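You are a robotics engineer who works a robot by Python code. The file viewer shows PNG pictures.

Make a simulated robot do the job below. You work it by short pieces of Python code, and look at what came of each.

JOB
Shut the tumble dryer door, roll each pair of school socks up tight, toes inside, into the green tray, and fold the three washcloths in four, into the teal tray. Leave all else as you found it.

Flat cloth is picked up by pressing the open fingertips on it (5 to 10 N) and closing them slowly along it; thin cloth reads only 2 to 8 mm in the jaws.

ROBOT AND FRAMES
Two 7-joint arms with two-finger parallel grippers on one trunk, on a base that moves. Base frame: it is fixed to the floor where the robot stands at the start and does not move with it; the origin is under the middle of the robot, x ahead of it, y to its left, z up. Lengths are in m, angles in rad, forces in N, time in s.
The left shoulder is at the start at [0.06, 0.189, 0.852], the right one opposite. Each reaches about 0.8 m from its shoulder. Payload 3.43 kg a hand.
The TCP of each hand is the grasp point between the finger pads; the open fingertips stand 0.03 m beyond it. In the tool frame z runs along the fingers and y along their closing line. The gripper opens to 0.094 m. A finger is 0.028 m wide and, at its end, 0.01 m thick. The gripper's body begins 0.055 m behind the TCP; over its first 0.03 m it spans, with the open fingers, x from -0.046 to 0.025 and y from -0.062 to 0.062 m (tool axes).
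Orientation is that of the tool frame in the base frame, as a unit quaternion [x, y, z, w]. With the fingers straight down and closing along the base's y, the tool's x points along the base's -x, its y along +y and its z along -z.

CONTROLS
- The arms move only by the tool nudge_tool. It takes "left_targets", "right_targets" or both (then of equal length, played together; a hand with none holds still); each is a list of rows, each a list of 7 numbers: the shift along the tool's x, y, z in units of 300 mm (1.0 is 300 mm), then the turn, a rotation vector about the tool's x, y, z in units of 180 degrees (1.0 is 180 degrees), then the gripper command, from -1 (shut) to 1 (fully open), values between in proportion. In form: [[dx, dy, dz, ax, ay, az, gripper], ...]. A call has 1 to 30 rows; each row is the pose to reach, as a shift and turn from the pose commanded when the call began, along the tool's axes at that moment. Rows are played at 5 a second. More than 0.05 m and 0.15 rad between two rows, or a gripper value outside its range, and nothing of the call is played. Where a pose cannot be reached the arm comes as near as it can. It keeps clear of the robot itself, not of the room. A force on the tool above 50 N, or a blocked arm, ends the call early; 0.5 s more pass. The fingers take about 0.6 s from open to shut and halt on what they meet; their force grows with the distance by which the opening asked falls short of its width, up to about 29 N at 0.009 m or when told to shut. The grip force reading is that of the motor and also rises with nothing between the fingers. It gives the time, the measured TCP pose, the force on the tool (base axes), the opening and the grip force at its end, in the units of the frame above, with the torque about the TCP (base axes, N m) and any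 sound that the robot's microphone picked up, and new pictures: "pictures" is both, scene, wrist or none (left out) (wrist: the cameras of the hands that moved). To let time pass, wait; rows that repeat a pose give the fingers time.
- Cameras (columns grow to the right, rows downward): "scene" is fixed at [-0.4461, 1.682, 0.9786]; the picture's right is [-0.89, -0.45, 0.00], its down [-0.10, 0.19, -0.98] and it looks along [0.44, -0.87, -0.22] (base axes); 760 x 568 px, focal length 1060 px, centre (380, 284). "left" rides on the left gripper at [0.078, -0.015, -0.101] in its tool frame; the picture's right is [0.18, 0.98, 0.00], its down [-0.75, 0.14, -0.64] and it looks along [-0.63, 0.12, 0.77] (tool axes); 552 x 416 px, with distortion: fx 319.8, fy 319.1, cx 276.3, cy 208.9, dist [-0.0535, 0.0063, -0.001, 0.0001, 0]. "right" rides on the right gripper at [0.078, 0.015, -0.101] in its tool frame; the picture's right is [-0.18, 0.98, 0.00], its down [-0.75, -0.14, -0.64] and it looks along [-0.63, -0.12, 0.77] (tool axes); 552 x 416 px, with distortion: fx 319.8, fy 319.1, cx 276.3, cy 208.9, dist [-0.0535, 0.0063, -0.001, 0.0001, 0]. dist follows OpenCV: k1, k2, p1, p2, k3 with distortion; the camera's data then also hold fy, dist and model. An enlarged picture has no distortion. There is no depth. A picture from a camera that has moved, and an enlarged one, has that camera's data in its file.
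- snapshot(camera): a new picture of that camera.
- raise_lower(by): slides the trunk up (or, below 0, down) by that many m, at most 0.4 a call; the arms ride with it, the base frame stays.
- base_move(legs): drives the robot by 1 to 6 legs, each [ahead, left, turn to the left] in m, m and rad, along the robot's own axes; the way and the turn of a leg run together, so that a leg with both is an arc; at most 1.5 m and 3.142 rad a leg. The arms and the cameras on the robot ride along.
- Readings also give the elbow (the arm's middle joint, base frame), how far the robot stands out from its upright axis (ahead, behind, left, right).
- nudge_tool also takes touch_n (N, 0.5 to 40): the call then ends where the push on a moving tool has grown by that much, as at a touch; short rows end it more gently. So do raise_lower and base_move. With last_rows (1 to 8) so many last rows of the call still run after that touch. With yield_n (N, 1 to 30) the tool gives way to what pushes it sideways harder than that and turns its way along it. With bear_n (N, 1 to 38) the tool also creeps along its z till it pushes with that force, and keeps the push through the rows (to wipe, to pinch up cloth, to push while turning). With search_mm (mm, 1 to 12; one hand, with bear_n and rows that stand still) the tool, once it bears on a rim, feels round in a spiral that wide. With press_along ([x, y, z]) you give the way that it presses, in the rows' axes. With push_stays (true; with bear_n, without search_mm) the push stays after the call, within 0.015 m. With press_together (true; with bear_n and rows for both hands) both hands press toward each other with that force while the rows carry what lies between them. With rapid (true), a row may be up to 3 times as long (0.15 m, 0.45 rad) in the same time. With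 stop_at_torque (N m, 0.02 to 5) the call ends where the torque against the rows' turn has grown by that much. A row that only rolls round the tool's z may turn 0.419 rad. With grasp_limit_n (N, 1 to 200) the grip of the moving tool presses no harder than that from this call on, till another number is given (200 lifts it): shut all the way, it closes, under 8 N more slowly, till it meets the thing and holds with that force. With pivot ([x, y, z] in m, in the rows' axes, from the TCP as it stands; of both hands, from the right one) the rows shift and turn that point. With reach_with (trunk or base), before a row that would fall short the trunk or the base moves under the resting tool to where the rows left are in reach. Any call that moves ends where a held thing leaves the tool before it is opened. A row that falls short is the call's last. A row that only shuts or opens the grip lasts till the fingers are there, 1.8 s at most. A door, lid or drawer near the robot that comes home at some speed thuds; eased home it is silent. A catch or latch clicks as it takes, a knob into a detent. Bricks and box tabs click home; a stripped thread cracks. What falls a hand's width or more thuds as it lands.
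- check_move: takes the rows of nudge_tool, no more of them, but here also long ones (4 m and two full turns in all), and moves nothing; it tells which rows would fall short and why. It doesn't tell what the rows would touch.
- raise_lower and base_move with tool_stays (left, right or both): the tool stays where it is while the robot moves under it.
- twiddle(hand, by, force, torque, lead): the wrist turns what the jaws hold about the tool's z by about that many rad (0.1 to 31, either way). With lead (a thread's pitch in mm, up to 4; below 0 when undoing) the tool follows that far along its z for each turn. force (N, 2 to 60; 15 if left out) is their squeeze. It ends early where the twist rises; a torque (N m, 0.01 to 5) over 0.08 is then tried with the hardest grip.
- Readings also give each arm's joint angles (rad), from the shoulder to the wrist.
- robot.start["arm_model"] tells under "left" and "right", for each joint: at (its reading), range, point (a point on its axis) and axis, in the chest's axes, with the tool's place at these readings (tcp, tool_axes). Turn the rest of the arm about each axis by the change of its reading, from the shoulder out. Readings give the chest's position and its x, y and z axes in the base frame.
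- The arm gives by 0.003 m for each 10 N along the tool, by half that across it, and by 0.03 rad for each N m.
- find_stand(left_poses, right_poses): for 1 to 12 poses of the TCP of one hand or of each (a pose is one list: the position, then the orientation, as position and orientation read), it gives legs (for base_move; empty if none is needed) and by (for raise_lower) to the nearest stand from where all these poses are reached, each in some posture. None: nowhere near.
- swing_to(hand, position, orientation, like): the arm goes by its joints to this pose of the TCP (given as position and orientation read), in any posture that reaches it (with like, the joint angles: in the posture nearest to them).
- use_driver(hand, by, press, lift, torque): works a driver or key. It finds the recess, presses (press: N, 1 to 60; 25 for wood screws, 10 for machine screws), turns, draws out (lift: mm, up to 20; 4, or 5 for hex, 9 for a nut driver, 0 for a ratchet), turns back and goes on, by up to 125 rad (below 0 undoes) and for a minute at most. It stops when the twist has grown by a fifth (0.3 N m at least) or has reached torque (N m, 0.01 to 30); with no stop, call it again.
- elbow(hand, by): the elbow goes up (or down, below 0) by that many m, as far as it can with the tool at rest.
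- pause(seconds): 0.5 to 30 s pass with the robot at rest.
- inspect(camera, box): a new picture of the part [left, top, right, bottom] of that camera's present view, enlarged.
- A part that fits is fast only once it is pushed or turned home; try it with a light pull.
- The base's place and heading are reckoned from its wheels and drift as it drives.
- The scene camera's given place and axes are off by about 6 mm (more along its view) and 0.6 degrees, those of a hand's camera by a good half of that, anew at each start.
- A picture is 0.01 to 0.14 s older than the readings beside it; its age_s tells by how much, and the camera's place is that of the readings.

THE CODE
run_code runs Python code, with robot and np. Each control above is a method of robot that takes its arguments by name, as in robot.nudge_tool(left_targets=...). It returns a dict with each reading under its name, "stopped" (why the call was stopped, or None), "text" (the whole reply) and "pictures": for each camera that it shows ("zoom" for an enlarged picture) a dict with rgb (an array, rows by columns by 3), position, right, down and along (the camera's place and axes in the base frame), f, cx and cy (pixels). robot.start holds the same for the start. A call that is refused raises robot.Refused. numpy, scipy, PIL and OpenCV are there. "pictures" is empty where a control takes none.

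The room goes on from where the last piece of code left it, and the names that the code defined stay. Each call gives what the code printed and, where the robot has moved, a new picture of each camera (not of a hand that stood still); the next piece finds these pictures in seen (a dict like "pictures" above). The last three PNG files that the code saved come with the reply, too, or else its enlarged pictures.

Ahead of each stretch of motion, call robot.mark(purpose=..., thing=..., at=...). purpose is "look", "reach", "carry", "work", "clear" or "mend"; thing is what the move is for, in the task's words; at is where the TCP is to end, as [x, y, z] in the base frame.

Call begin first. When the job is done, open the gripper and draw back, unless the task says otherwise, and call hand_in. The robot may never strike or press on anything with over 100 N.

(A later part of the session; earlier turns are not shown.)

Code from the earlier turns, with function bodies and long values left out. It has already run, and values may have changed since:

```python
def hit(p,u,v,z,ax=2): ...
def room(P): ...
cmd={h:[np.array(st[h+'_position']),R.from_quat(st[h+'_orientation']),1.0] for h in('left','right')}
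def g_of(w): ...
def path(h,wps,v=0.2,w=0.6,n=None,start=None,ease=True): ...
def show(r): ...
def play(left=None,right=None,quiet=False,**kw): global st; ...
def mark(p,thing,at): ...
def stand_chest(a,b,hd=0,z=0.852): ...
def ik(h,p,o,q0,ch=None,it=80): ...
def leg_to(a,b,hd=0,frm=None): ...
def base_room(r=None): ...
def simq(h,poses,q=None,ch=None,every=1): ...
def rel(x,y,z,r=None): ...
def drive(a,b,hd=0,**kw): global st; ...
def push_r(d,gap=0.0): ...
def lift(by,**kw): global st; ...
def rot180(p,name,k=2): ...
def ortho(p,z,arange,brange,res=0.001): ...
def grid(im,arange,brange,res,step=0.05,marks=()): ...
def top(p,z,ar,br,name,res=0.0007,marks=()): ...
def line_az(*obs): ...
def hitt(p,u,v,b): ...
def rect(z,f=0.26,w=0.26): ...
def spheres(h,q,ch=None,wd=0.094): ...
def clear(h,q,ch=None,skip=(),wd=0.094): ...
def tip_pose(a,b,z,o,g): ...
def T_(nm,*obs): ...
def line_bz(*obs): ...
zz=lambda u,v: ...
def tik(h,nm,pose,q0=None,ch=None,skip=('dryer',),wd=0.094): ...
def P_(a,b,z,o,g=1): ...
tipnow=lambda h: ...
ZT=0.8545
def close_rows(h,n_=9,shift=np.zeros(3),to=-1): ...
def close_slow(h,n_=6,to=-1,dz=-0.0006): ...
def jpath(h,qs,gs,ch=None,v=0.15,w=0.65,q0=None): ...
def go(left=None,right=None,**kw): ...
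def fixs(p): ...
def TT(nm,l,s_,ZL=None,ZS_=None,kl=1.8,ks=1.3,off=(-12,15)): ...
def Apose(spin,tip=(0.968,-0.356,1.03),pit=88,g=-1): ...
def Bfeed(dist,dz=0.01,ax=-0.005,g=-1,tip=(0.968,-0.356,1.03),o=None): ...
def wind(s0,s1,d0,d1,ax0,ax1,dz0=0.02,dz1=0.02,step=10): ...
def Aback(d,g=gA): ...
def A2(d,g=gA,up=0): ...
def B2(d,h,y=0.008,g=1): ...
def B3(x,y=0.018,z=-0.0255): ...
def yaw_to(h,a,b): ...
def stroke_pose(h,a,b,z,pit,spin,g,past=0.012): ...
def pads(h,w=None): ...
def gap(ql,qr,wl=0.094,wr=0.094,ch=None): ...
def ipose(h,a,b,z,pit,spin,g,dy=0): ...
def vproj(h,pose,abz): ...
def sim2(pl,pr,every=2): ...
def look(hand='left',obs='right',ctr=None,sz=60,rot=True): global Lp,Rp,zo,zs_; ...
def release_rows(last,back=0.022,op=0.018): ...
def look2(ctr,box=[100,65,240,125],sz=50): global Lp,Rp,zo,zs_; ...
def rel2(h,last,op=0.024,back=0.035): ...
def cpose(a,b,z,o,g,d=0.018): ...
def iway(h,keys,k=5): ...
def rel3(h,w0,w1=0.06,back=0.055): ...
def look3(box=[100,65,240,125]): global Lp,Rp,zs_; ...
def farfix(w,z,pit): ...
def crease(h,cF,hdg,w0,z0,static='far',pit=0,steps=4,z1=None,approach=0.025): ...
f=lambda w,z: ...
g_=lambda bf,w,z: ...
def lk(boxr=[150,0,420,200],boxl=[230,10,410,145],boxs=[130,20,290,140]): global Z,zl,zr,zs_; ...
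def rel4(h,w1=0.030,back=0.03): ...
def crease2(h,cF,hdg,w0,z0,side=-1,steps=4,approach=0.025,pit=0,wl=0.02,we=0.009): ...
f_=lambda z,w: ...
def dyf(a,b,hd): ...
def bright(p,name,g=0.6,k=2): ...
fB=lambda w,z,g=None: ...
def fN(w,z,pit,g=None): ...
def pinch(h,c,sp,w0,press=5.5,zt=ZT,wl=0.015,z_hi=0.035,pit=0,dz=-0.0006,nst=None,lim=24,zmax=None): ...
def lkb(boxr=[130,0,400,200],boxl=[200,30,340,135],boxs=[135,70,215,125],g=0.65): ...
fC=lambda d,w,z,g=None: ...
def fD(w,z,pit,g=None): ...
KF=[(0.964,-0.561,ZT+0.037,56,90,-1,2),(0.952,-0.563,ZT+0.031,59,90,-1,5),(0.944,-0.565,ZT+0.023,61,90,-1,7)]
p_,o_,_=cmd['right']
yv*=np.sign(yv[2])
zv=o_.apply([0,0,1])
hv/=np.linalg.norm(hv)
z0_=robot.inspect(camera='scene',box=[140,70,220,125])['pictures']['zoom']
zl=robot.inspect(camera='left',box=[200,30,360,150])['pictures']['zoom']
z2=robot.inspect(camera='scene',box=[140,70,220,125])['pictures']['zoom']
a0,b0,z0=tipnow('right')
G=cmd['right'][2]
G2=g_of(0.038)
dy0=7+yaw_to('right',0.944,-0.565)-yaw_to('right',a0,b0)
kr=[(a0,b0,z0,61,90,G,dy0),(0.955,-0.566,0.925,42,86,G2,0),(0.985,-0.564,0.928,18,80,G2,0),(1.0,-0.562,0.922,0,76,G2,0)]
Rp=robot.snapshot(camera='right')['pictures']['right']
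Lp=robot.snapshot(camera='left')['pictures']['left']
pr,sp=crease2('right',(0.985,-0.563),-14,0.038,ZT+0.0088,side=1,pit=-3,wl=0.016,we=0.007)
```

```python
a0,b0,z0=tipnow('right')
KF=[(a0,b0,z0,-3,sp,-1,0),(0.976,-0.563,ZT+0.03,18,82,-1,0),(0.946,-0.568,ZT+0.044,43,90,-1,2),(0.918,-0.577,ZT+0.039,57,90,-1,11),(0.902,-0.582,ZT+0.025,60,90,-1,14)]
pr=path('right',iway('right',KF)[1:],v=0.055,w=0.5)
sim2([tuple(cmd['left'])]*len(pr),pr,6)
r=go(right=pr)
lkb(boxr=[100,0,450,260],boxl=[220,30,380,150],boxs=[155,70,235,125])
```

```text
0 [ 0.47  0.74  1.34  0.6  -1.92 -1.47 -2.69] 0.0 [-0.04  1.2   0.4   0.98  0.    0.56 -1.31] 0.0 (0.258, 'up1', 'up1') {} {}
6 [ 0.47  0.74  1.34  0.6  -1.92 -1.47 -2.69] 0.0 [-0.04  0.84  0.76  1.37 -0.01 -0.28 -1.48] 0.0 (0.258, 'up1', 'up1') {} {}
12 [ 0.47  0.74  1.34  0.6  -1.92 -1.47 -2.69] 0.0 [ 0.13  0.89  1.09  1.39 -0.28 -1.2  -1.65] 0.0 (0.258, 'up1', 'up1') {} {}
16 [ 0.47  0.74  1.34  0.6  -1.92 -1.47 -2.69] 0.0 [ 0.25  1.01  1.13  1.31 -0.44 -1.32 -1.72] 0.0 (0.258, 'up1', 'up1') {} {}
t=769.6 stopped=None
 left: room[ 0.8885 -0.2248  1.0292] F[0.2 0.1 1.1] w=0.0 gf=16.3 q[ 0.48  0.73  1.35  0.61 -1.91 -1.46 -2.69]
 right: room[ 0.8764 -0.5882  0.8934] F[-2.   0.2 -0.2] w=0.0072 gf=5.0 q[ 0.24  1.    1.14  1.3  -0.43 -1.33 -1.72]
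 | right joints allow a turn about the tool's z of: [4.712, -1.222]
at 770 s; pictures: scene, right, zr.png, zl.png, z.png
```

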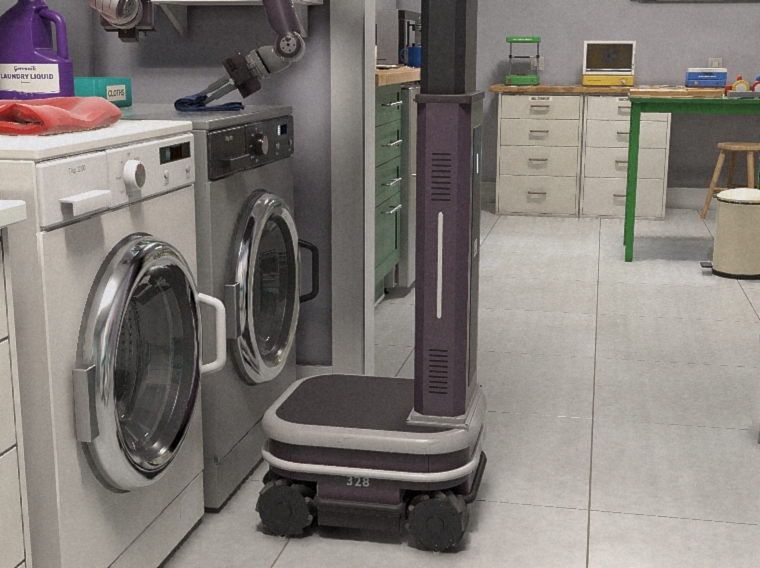

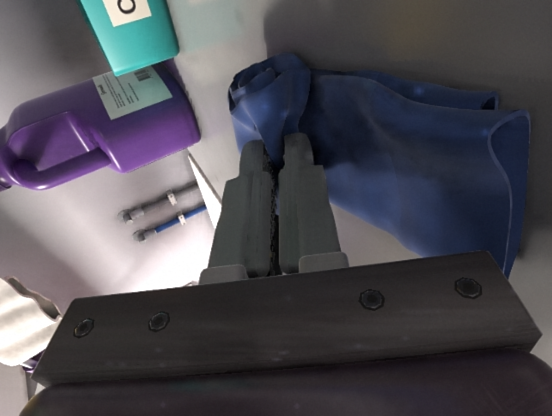

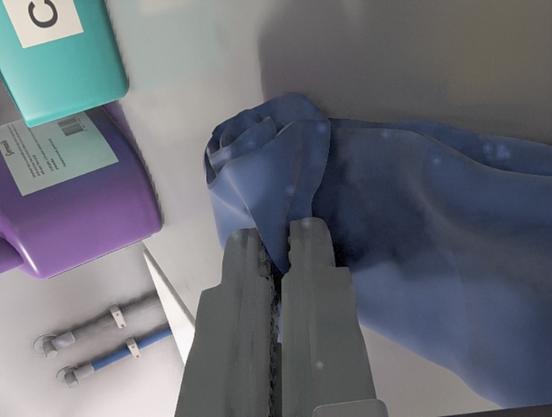

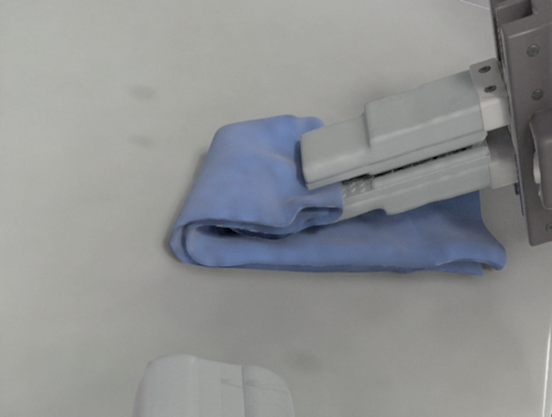

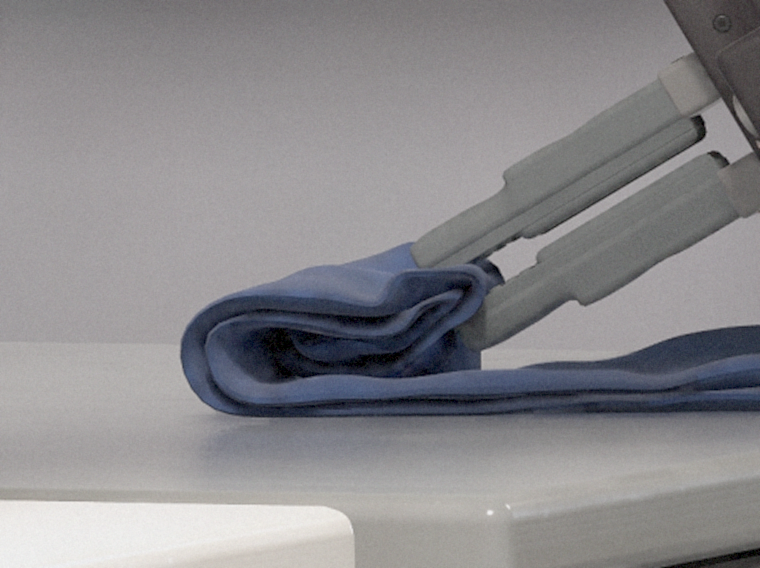

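```python
pr=rel4('right',back=0.024)
mark('clear','blue school socks',(0.855,-0.594,0.928))
r=go(right=pr,quiet=True)
a0,b0,z0=tipnow('right');G=cmd['right'][2];G2=g_of(0.042)
dy0=14+yaw_to('right',0.902,-0.582)-yaw_to('right',a0,b0)
kr=[(a0,b0,z0,60,90,G,dy0),(0.905,-0.582,0.927,40,90,G2,0),(0.93,-0.577,0.93,16,92,G2,0),(0.945,-0.574,0.924,-3,93,G2,0)]
pr=path('right',iway('right',kr)[1:],v=0.1,w=0.6)
mark('reach','blue school socks',(0.94,-0.574,0.895))
r=go(right=pr)
Rp=robot.snapshot(camera='right')['pictures']['right']
top(Rp,ZT+0.016,(0.80,1.0),(-0.66,-0.48),'tr.png',0.0003)
zl=robot.inspect(camera='left',box=[220,30,380,150])['pictures']['zoom'];bright(zl,'zl.png',0.7,1)
z2=robot.inspect(camera='scene',box=[155,80,235,125])['pictures']['zoom'];bright(z2,'z.png',0.65,1)
```

```text
t=774.8 stopped=None
 left: room[ 0.8889 -0.2245  1.0288] F[0.3 0.  1. ] w=0.0 gf=16.4 q[ 0.48  0.72  1.35  0.61 -1.91 -1.46 -2.69]
 right: room[ 0.947  -0.5734  0.9531] F[-0.5  0.3  0.5] w=0.0414 gf=0.1 q[-0.02  0.93  0.47  1.25 -0.    0.53 -1.62]
 | right joints allow a turn about the tool's z of: [4.538, -1.396]
at 775 s; pictures: scene, right, tr.png, zl.png, z.png
```

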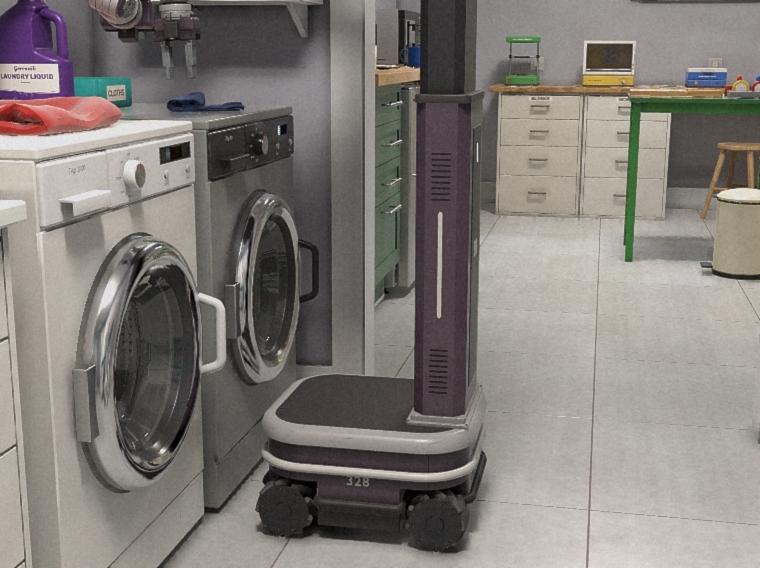

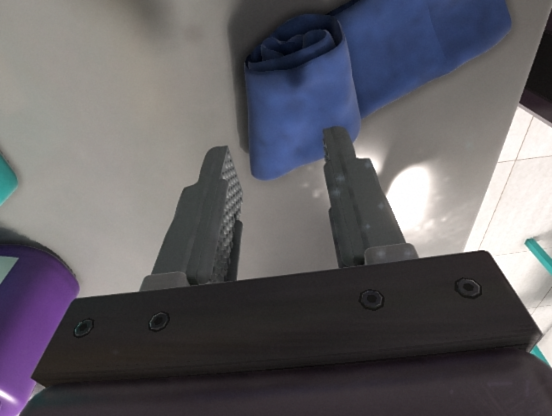

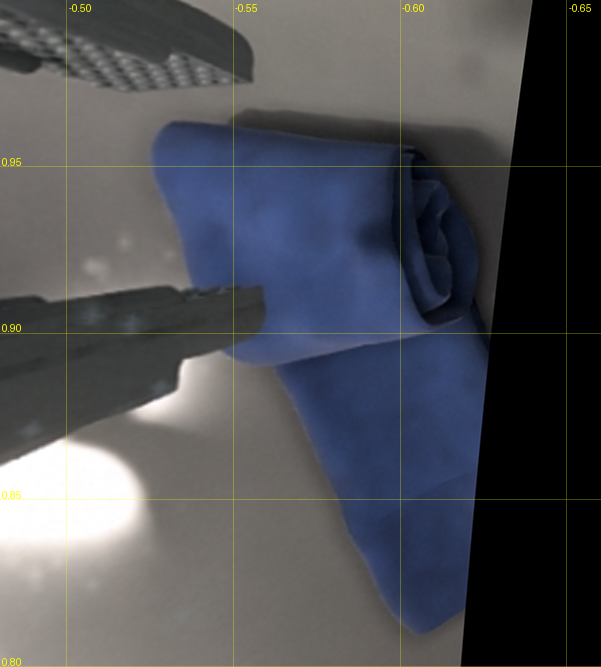

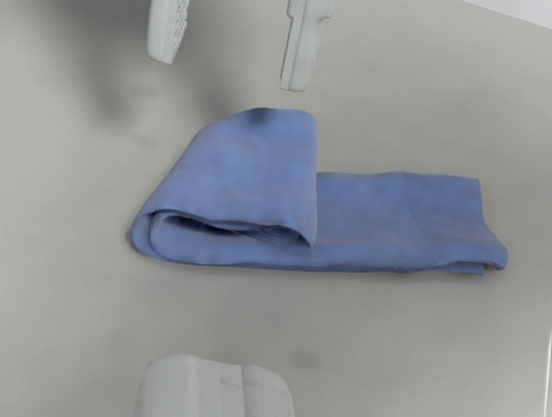

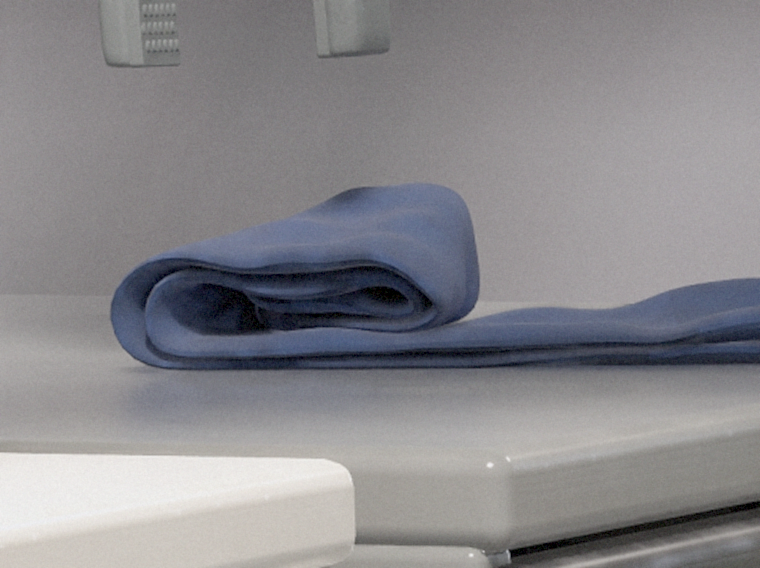

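```python
pr,sp=crease2('right',(0.923,-0.573),-3,0.046,ZT+0.0105,side=1,pit=-5,wl=0.021,we=0.011)
mark('reach','blue school socks',(0.93,-0.573,ZT+0.04))
r=go(right=pr[:-2],quiet=True)
r=play(right=pr[-2:],grasp_limit_n=22);print(tipnow('right'),sp)
lkb(boxr=[100,0,450,260],boxl=[220,30,380,150],boxs=[155,70,235,125])
```

```text
t=777.9 stopped=None
 left: room[ 0.8886 -0.2244  1.0289] F[0.4 0.1 1.1] w=0.0 gf=16.5 q[ 0.48  0.73  1.35  0.61 -1.91 -1.46 -2.69]
 right: room[ 0.9313 -0.5728  0.8943] F[ 0.  -0.4  2.8] w=0.0099 gf=17.3 q[-0.02  1.09  0.48  1.16 -0.    0.5  -1.49]
 | right joints allow a turn about the tool's z of: [4.363, -1.396]
[ 0.9287 -0.573   0.8644] 85.52651828011716
at 780 s; pictures: scene, right, zr.png, zl.png, z.png
```

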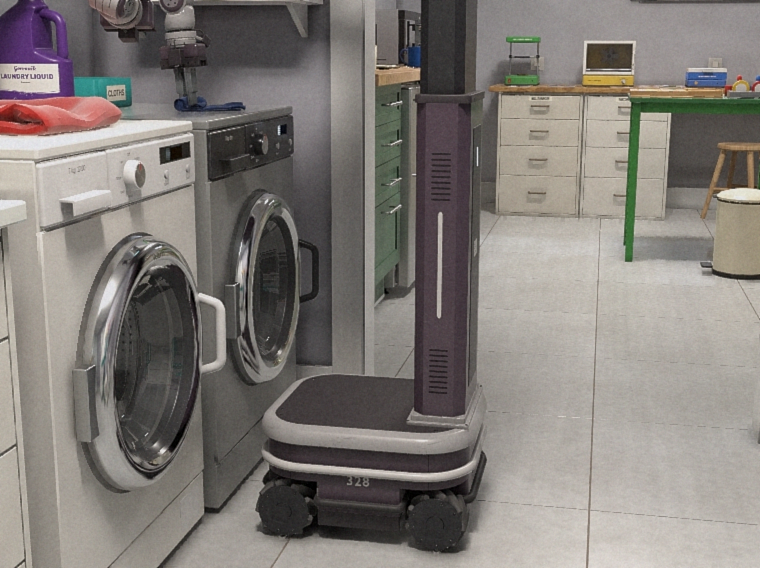

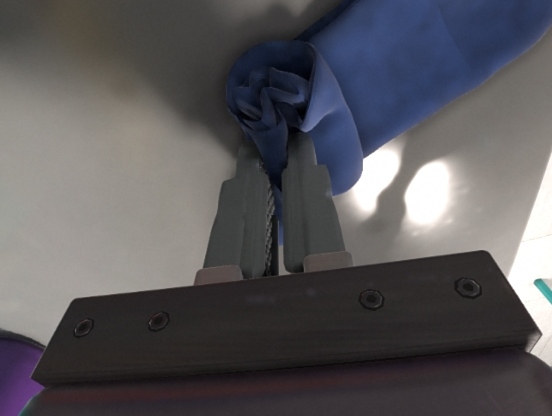

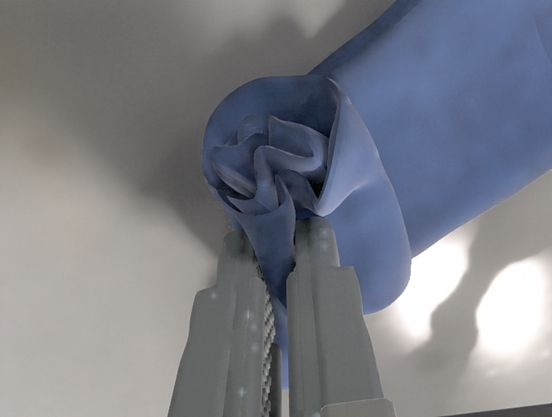

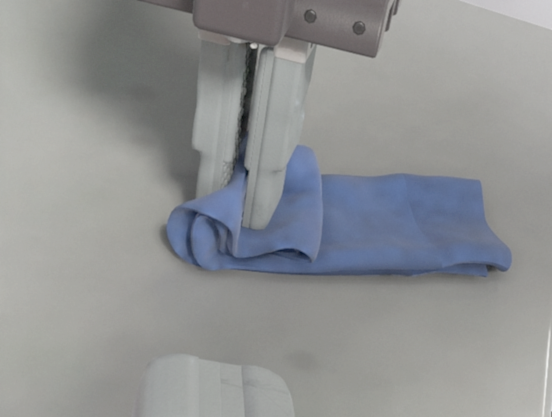

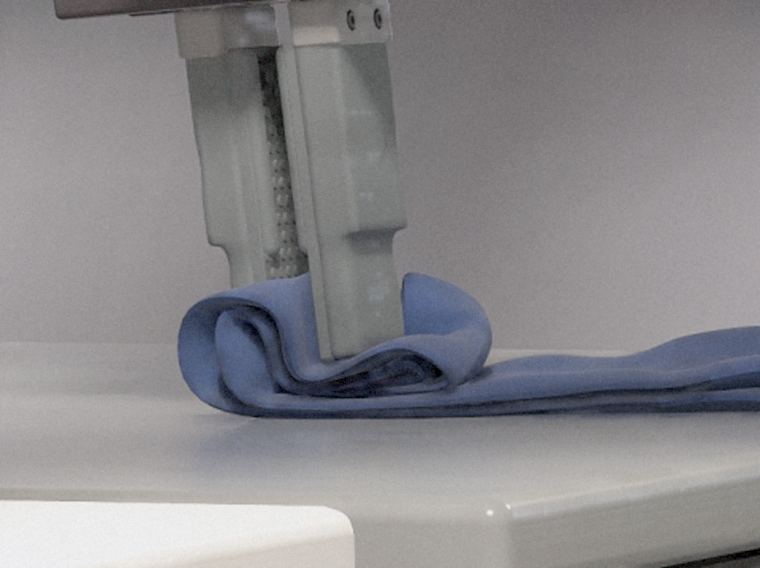

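```python
a0,b0,z0=tipnow('right')
KC=[(a0,b0,z0,-5,sp,-1,0),(0.922,-0.575,0.92,12,88,-1,0),(0.92,-0.578,1.025,36,90,-1,0)]
pr=path('right',iway('right',KC)[1:],v=0.08,w=0.5)
mark('carry','blue school socks',(1.04,-0.90,1.175))
r=go(right=pr)
lkb(boxr=[100,0,450,260],boxl=[200,0,400,150],boxs=[140,0,280,110])
```

```text
t=782.8 stopped=None
 left: room[ 0.8884 -0.2245  1.029 ] F[0.2 0.  1.4] w=0.0 gf=16.5 q[ 0.48  0.73  1.35  0.61 -1.91 -1.46 -2.69]
 right: room[ 0.9013 -0.5771  1.0483] F[-2.   0.4 -1. ] w=0.0093 gf=19.5 q[-0.02  0.29  0.87  1.87  0.01 -0.51 -1.58]
 | right joints allow a turn about the tool's z of: [4.538, -1.396]
at 784 s; pictures: scene, right, zr.png, zl.png, z.png
```

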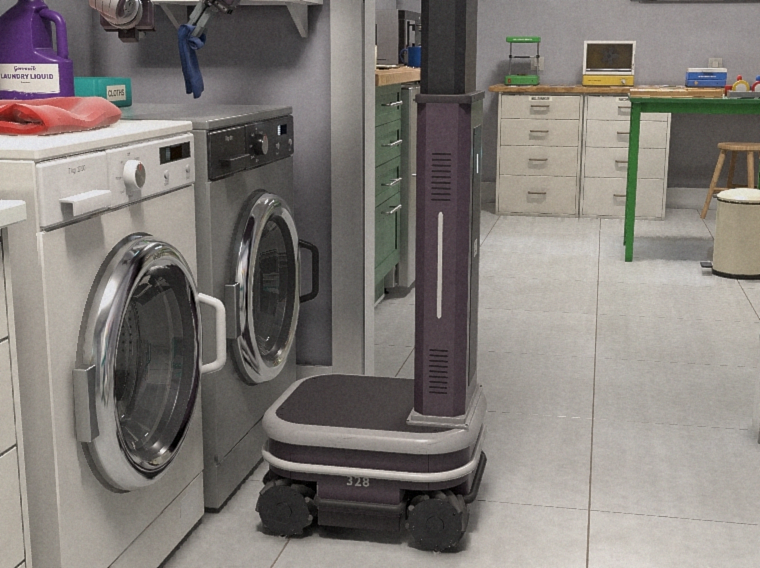

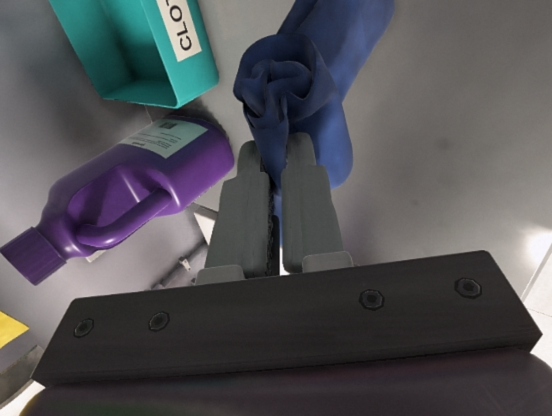

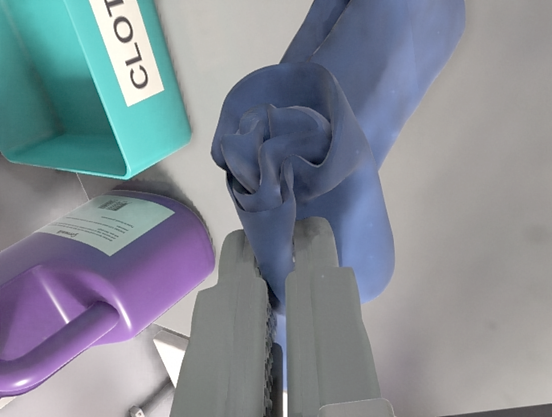

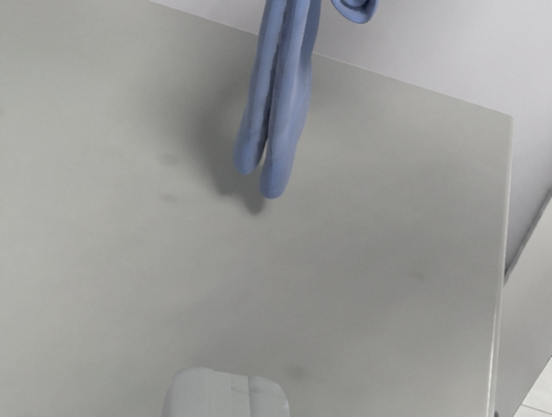

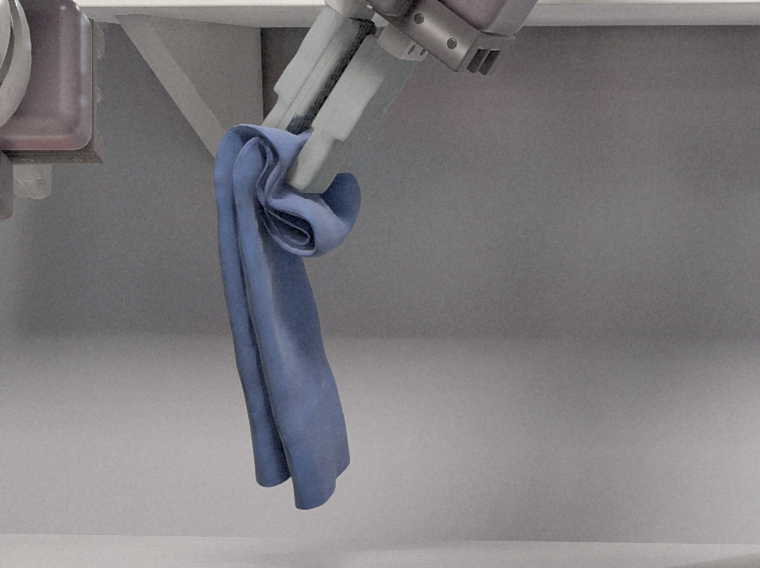

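```python
KC=[(0.92,-0.578,1.025,36,90,-1,0),(0.945,-0.59,1.18,56,90,-1,0),(0.965,-0.63,1.30,68,90,-1,0),(0.995,-0.73,1.335,68,90,-1,dyf(0.995,-0.73,-36)),(1.03,-0.83,1.315,63,90,-1,dyf(1.03,-0.83,-72)),(1.042,-0.865,1.28,58,90,-1,dyf(1.042,-0.865,-86)),(1.045,-0.915,1.225,56,90,-1,dyf(1.045,-0.915,-90)),(1.045,-0.955,1.178,57,90,-1,dyf(1.045,-0.955,-92))]
WC=iway('right',KC)
pr=path('right',WC[1:],v=0.14,w=0.55);print(len(pr))
sim2([tuple(cmd['left'])]*len(pr),pr,2)
```

```text
33
0 [ 0.47  0.74  1.33  0.6  -1.92 -1.47 -2.69] 0.0 [-0.01  0.25  0.86  1.89 -0.   -0.53 -1.57] 0.0 (0.258, 'up1', 'up1') {} {}
2 [ 0.47  0.74  1.33  0.6  -1.92 -1.47 -2.69] 0.0 [-0.    0.15  0.85  1.96 -0.   -0.57 -1.57] 0.0 (0.258, 'up1', 'up1') {} {}
4 [ 0.47  0.74  1.33  0.6  -1.92 -1.47 -2.69] 0.0 [ 0.    0.05  0.83  2.02 -0.   -0.6  -1.57] 0.0 (0.258, 'up1', 'up1') {} {}
6 [ 0.47  0.74  1.33  0.6  -1.92 -1.47 -2.69] 0.0 [ 0.01 -0.05  0.8   2.07 -0.01 -0.62 -1.57] 0.0 (0.258, 'up1', 'up1') {} {}
8 [ 0.47  0.74  1.33  0.6  -1.92 -1.47 -2.69] 0.0 [ 0.03 -0.14  0.76  2.11 -0.01 -0.62 -1.57] 0.0 (0.258, 'up1', 'up1') {} {}
10 [ 0.47  0.74  1.33  0.6  -1.92 -1.47 -2.69] 0.0 [ 0.06 -0.23  0.7   2.13 -0.01 -0.6  -1.57] 0.0 (0.258, 'up1', 'up1') {} {}
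12 [ 0.47  0.74  1.33  0.6  -1.92 -1.47 -2.69] 0.0 [ 0.11 -0.26  0.63  2.09  0.04 -0.51 -1.6 ] 0.0 (0.258, 'up1', 'up1') {} {}
14 [ 0.47  0.74  1.33  0.6  -1.92 -1.47 -2.69] 0.0 [ 0.09 -0.18  0.53  2.03  0.57 -0.48 -1.98] 0.0 (0.258, 'up1', 'up1') {} {}
16 [ 0.47  0.74  1.33  0.6  -1.92 -1.47 -2.69] 0.0 [ 0.07 -0.01  0.4   1.96  1.03 -0.59 -2.29] 0.0 (0.258, 'up1', 'up1') {} {}
18 [ 0.47  0.74  1.33  0.6  -1.92 -1.47 -2.69] 0.0 [ 0.06  0.17  0.3   1.83  1.35 -0.73 -2.49] 0.0 (0.258, 'up1', 'up1') {} {}
20 [ 0.47  0.74  1.33  0.6  -1.92 -1.47 -2.69] 0.0 [ 0.08  0.37  0.21  1.64  1.62 -0.86 -2.65] 0.0 (0.258, 'up1', 'up1') {} {}
22 [ 0.47  0.74  1.33  0.6  -1.92 -1.47 -2.69] 0.0 [ 0.11  0.57  0.12  1.41  1.83 -1.01 -2.79] 0.0 (0.258, 'up1', 'up1') {} {}
24 [ 0.47  0.74  1.33  0.6  -1.92 -1.47 -2.69] 0.0 [ 0.14  0.79  0.04  1.16  2.   -1.16 -2.89] 0.0 (0.258, 'up1', 'up1') {} {}
26 [ 0.47  0.74  1.33  0.6  -1.92 -1.47 -2.69] 0.0 [ 0.2   0.92  0.02  1.03  2.06 -1.17 -2.92] 0.0 (0.258, 'up1', 'up1') {} {'shelf': (0.039, 'fing'), 'wall': (0.033, 'fing')}
28 [ 0.47  0.74  1.33  0.6  -1.92 -1.47 -2.69] 0.0 [ 0.24  1.02  0.    0.95  2.07 -1.16 -2.93] 0.0 (0.258, 'up1', 'up1') {} {'shelf': (0.01, 'fing'), 'wall': (0.006, 'fing')}
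30 [ 0.47  0.74  1.33  0.6  -1.92 -1.47 -2.69] 0.0 [ 0.28  1.11 -0.01  0.86  2.06 -1.15 -2.93] 0.0 (0.258, 'up1', 'up1') {} {'shelf': (-0.014, 'fing'), 'wall': (-0.014, 'fing'), 'rail': (0.047, 'wrist')}
32 [ 0.47  0.74  1.33  0.6  -1.92 -1.47 -2.69] 0.0 [ 0.31  1.2  -0.02  0.79  2.04 -1.13 -2.93] 0.0 (0.258, 'up1', 'up1') {} {'shelf': (-0.014, 'fing'), 'wall': (-0.014, 'fing'), 'rail': (0.045, 'wrist')}
at 784 s; pictures: none, as the robot has not moved
```

```python
KC=[(0.92,-0.578,1.025,36,90,-1,0),(0.945,-0.59,1.18,56,90,-1,0),(0.962,-0.63,1.30,68,90,-1,0),(0.985,-0.73,1.335,68,90,-1,dyf(0.985,-0.73,-36)),(1.012,-0.83,1.315,63,90,-1,dyf(1.012,-0.83,-70)),(1.02,-0.868,1.28,59,90,-1,dyf(1.02,-0.868,-84)),(1.024,-0.915,1.225,57,90,-1,dyf(1.024,-0.915,-88)),(1.025,-0.95,1.18,58,90,-1,dyf(1.025,-0.95,-90))]
WC=iway('right',KC)
pr=path('right',WC[1:],v=0.14,w=0.55)
sim2([tuple(cmd['left'])]*8,pr[-8:],2) if False else None
pr=path('right',WC[1:26],v=0.14,w=0.5)
r=go(right=pr);print(tipnow('right'))
Rp=robot.snapshot(camera='right')['pictures']['right'];bright(Rp,'r.png')
```

```text
t=790.1 stopped=None
 left: room[ 0.8888 -0.2252  1.029 ] F[ 0.2 -0.4  1.1] w=0.0 gf=16.2 q[ 0.48  0.72  1.35  0.61 -1.91 -1.46 -2.69]
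 right: room[ 1.0157 -0.8424  1.295 ] F[-1.3 -0.8  0.9] w=0.0087 gf=20.3 q[ 0.17  0.7   0.08  1.3   1.95 -1.09 -2.79]
 | right joints allow a turn about the tool's z of: [5.934, -0.175]
[ 1.0185 -0.868   1.2796]
at 791 s; pictures: scene, right, r.png
```

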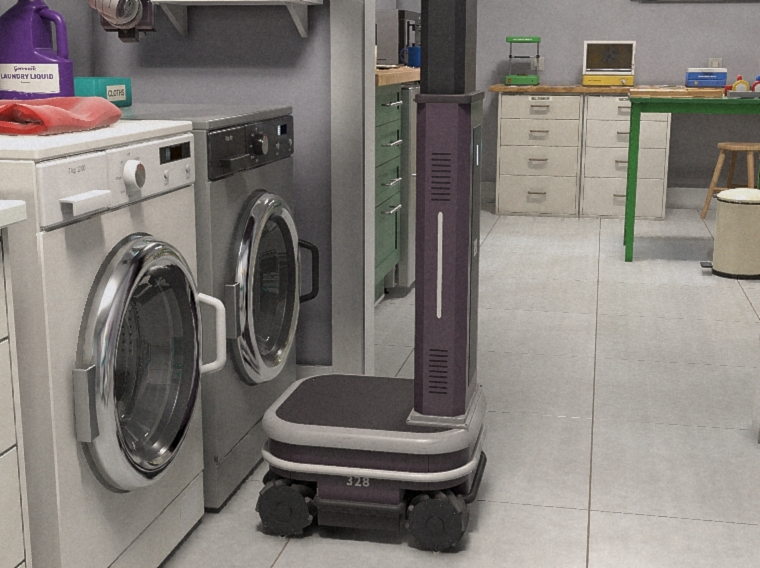

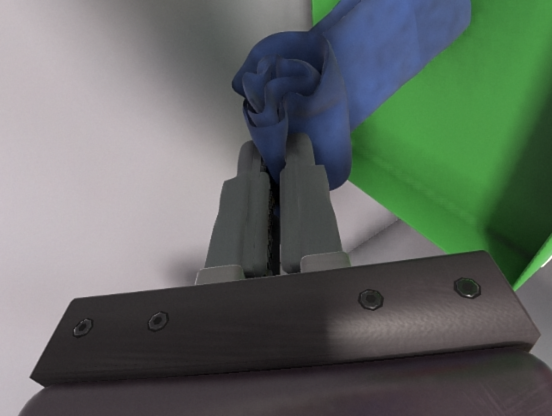

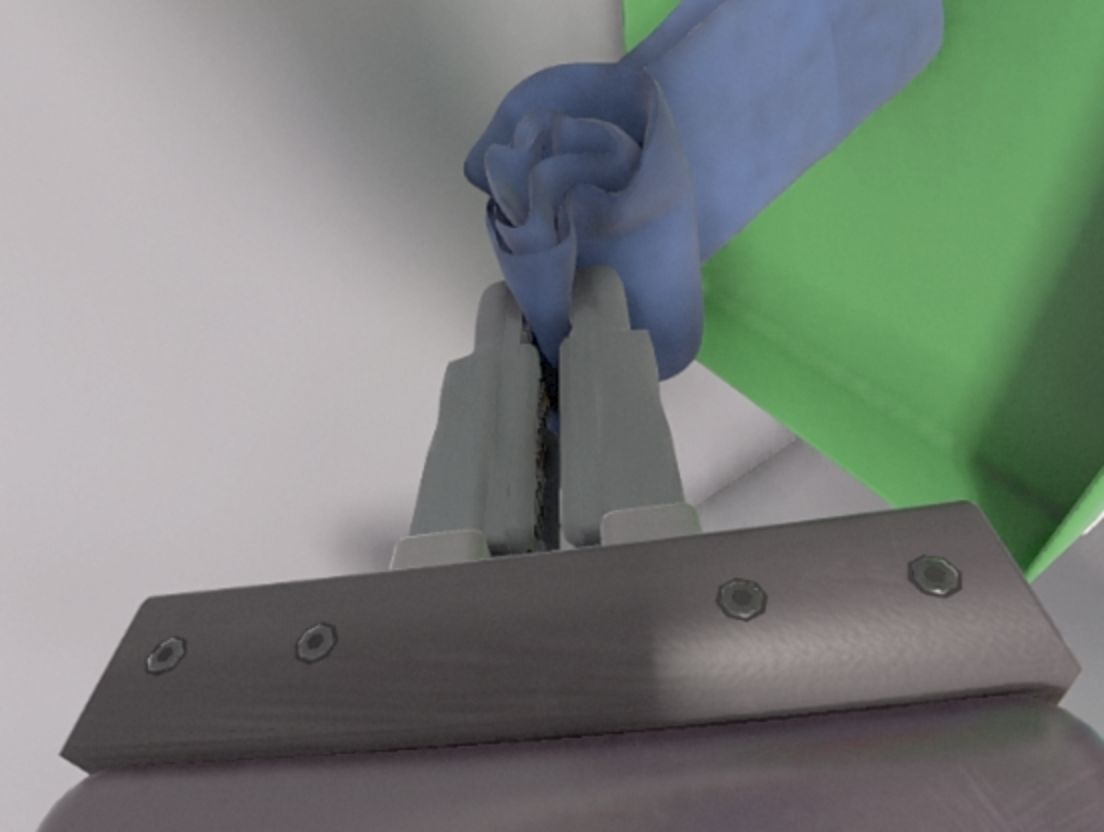

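```python
pr=path('right',WC[26:],v=0.06,w=0.4)
r=go(right=pr);print(tipnow('right'))
Rp=robot.snapshot(camera='right')['pictures']['right'];bright(Rp,'r.png')
top(Rp,1.133,(0.93,1.13),(-1.01,-0.81),'tr.png',0.0004)
```

```text
t=794.8 stopped=None
 left: room[ 0.8887 -0.2252  1.029 ] F[ 0.  -0.1  1.2] w=0.0 gf=16.1 q[ 0.48  0.72  1.35  0.61 -1.92 -1.46 -2.69]
 right: room[ 1.0241 -0.9239  1.1954] F[-0.6 -0.8  0.7] w=0.0087 gf=19.4 q[ 0.32  1.02  0.07  1.04  1.94 -1.04 -2.76]
 | right joints allow a turn about the tool's z of: [6.109, -0.175]
[ 1.0242 -0.9493  1.1795]
at 795 s; pictures: scene, right, r.png, tr.png
```

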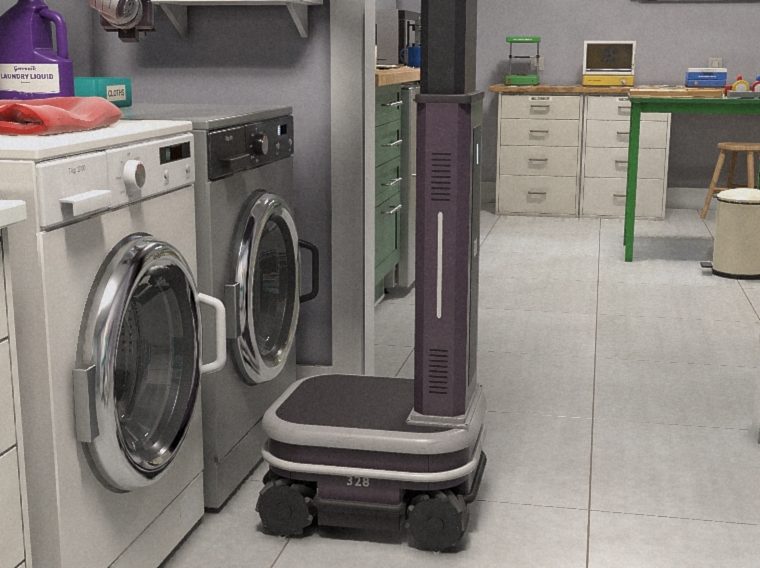

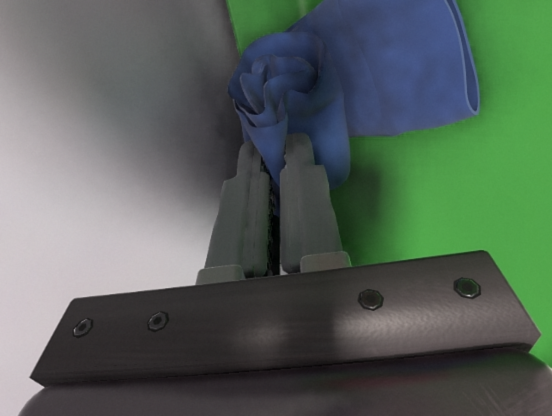

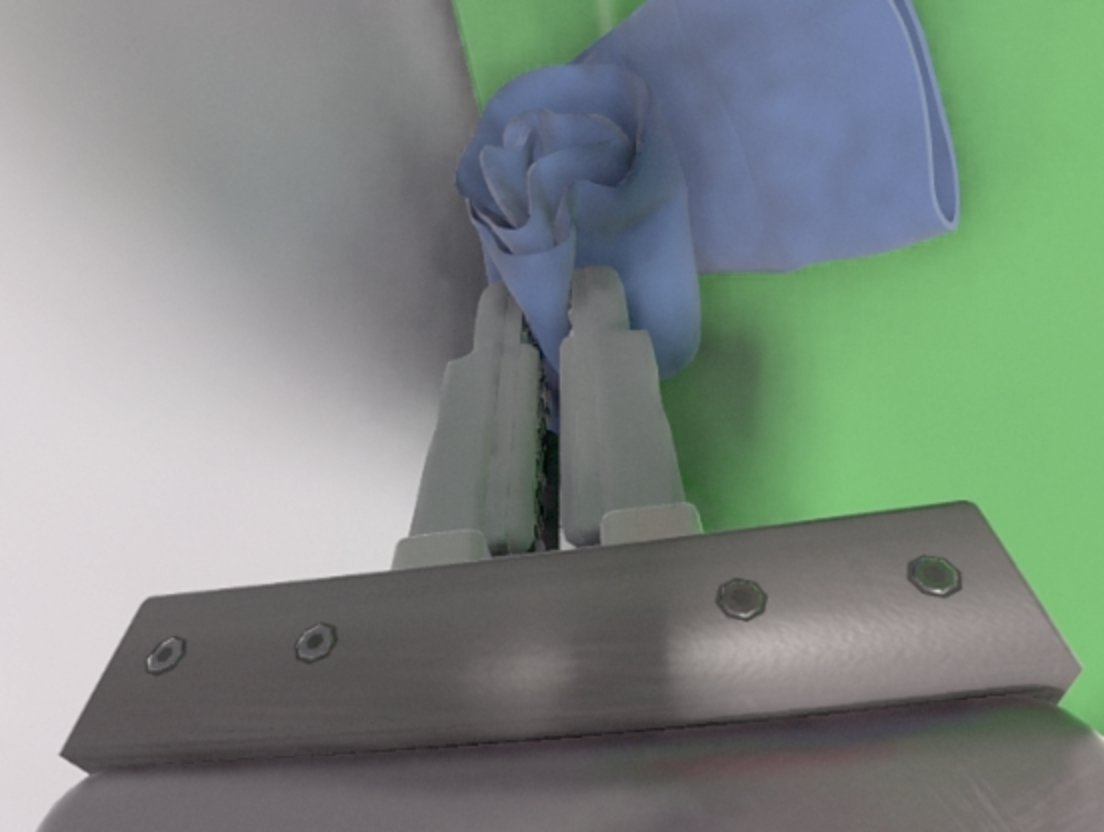

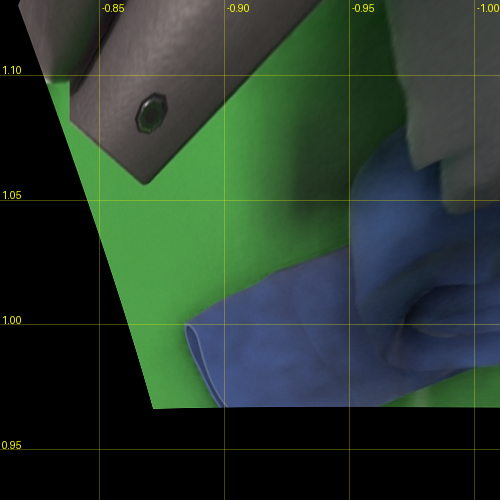

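```python
KF=[(1.025,-0.95,1.18,58,90,-1,dyf(1.025,-0.95,-90)),(1.022,-0.943,1.171,59,90,-1,dyf(1.022,-0.943,-86)),(1.012,-0.922,1.167,60,90,-1,dyf(1.012,-0.922,-77)),(1.003,-0.905,1.156,60,90,-1,dyf(1.003,-0.905,-69))]
pr=path('right',iway('right',KF)[1:],v=0.035,w=0.35)
mark('work','blue school socks',(1.0,-0.90,1.17))
r=go(right=pr);print(tipnow('right'))
Rp=robot.snapshot(camera='right')['pictures']['right'];bright(Rp,'r.png')
top(Rp,1.133,(0.90,1.10),(-1.01,-0.81),'tr.png',0.0004)
```

```text
t=797.4 stopped=None
 left: room[ 0.8885 -0.225   1.029 ] F[ 0.1 -0.2  1.3] w=0.0 gf=16.5 q[ 0.48  0.73  1.35  0.61 -1.91 -1.46 -2.69]
 right: room[ 0.9917 -0.8793  1.1707] F[-1.4 -1.1  0.8] w=0.0087 gf=19.8 q[ 0.3   0.66  0.36  1.49  1.36 -0.76 -2.28]
 | right joints allow a turn about the tool's z of: [5.934, -0.698]
[ 1.0011 -0.9036  1.1557]
at 797 s; pictures: scene, right, r.png, tr.png
```

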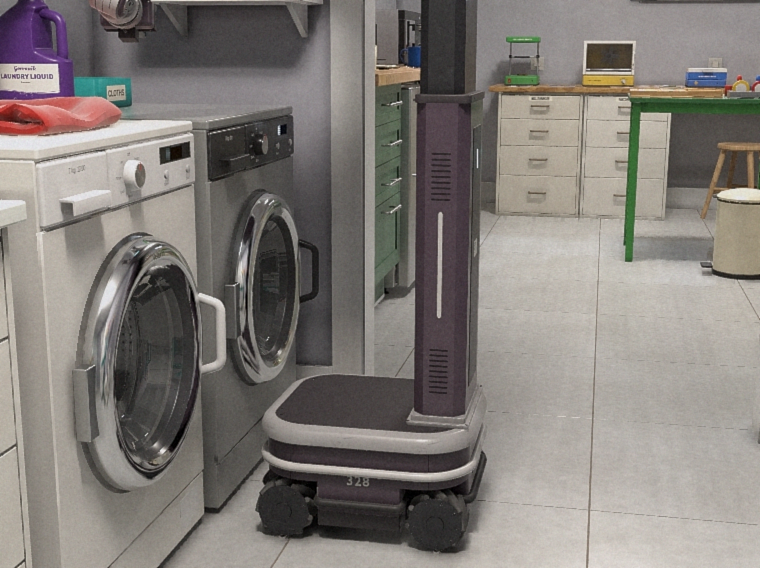

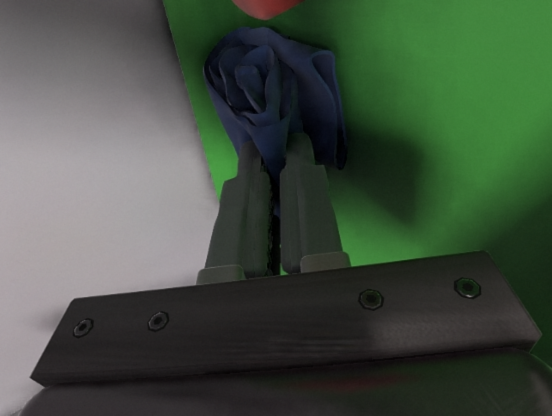

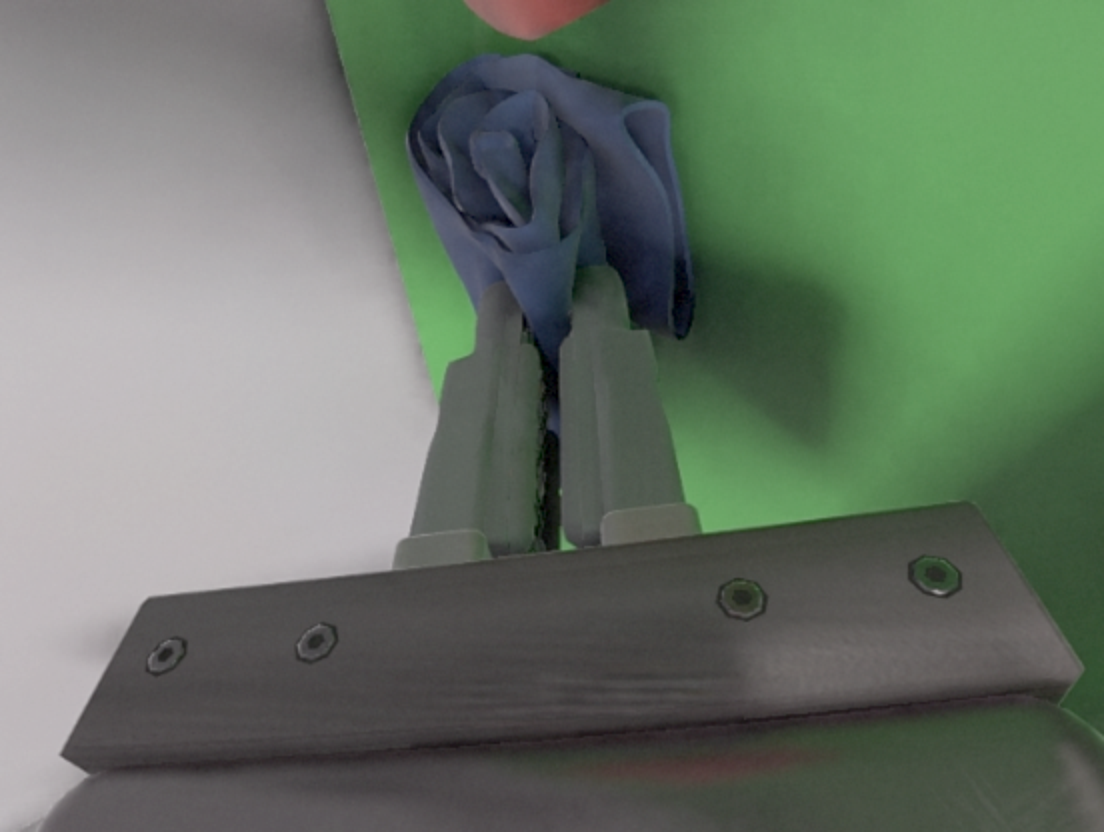

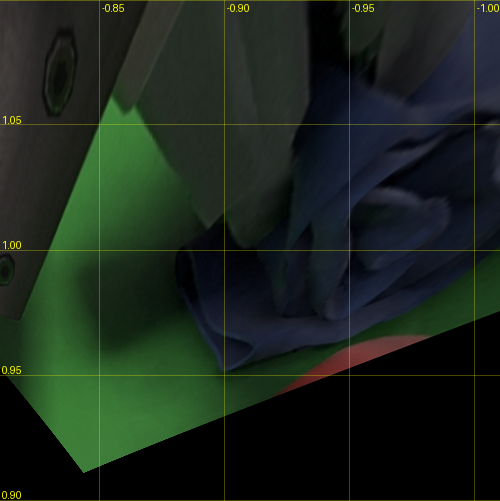

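```python
for z_ in (1.145,1.155,1.165): print(z_,room(hit(Rp,204,68,z_)),room(hit(Rp,232,32,z_)))
print('red',room(hit(Rp,265,19,1.16)),'rim',room(hit(Rp,165,10,1.165)),room(hit(Rp,218,200,1.165)))
```

```text
1.145 [ 1.0192 -1.0134  1.145 ] [ 0.9685 -0.9588  1.145 ]
1.155 [ 0.9978 -0.9822  1.155 ] [ 0.9551 -0.9363  1.155 ]
1.165 [ 0.9763 -0.951   1.165 ] [ 0.9417 -0.9138  1.165 ]
red [ 0.9332 -0.9005  1.16  ] rim [ 0.9677 -0.996   1.165 ] [ 1.1446 -0.9937  1.165 ]
at 797 s; pictures: none, as the robot has not moved
```

```python
KF=[(1.003,-0.905,1.156,60,90,-1,dyf(1.003,-0.905,-69)),(1.005,-0.908,1.1525,60,90,-1,dyf(1.005,-0.908,-70)),(1.016,-0.932,1.152,60,90,-1,dyf(1.016,-0.932,-76))]
pr=path('right',iway('right',KF)[1:],v=0.03,w=0.3)
r=go(right=pr);print(tipnow('right'))
Rp=robot.snapshot(camera='right')['pictures']['right'];bright(Rp,'r0.png')
p_,o_,_=cmd['right'];yv=o_.apply([0,1,0]);yv*=np.sign(yv[2]);zv=o_.apply([0,0,1]);hv=zv*[1,1,0];hv/=np.linalg.norm(hv)
pr=[(p_+yv*(w-0.009)/2,o_,g_of(w)) for w in (0.018,0.027,0.036)]
mark('clear','blue school socks',(0.99,-0.85,1.235))
r=go(right=pr,grasp_limit_n=200)
Rp=robot.snapshot(camera='right')['pictures']['right'];bright(Rp,'r.png')
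```

```text
t=799.1 stopped=None
 left: room[ 0.8886 -0.225   1.029 ] F[ 0.  -0.1  1.3] w=0.0 gf=16.6 q[ 0.48  0.72  1.35  0.61 -1.91 -1.46 -2.69]
 right: room[ 1.0081 -0.9057  1.1671] F[-1.5 -0.7  1.3] w=0.0087 gf=19.9 q[ 0.32  0.82  0.26  1.33  1.56 -0.82 -2.46]
 | right joints allow a turn about the tool's z of: [5.934, -0.524]
[ 1.0143 -0.9309  1.152 ]
t=800.1 stopped=None
 left: room[ 0.8886 -0.2251  1.029 ] F[ 0.1 -0.1  1.2] w=0.0 gf=17.0 q[ 0.48  0.72  1.35  0.61 -1.91 -1.46 -2.69]
 right: room[ 1.0096 -0.9124  1.1791] F[-1.5 -0.7  0.9] w=0.0357 gf=0.1 q[ 0.33  0.81  0.24  1.33  1.58 -0.81 -2.49]
 | right joints allow a turn about the tool's z of: [5.934, -0.524]
at 800 s; pictures: scene, right, r0.png, r.png
```

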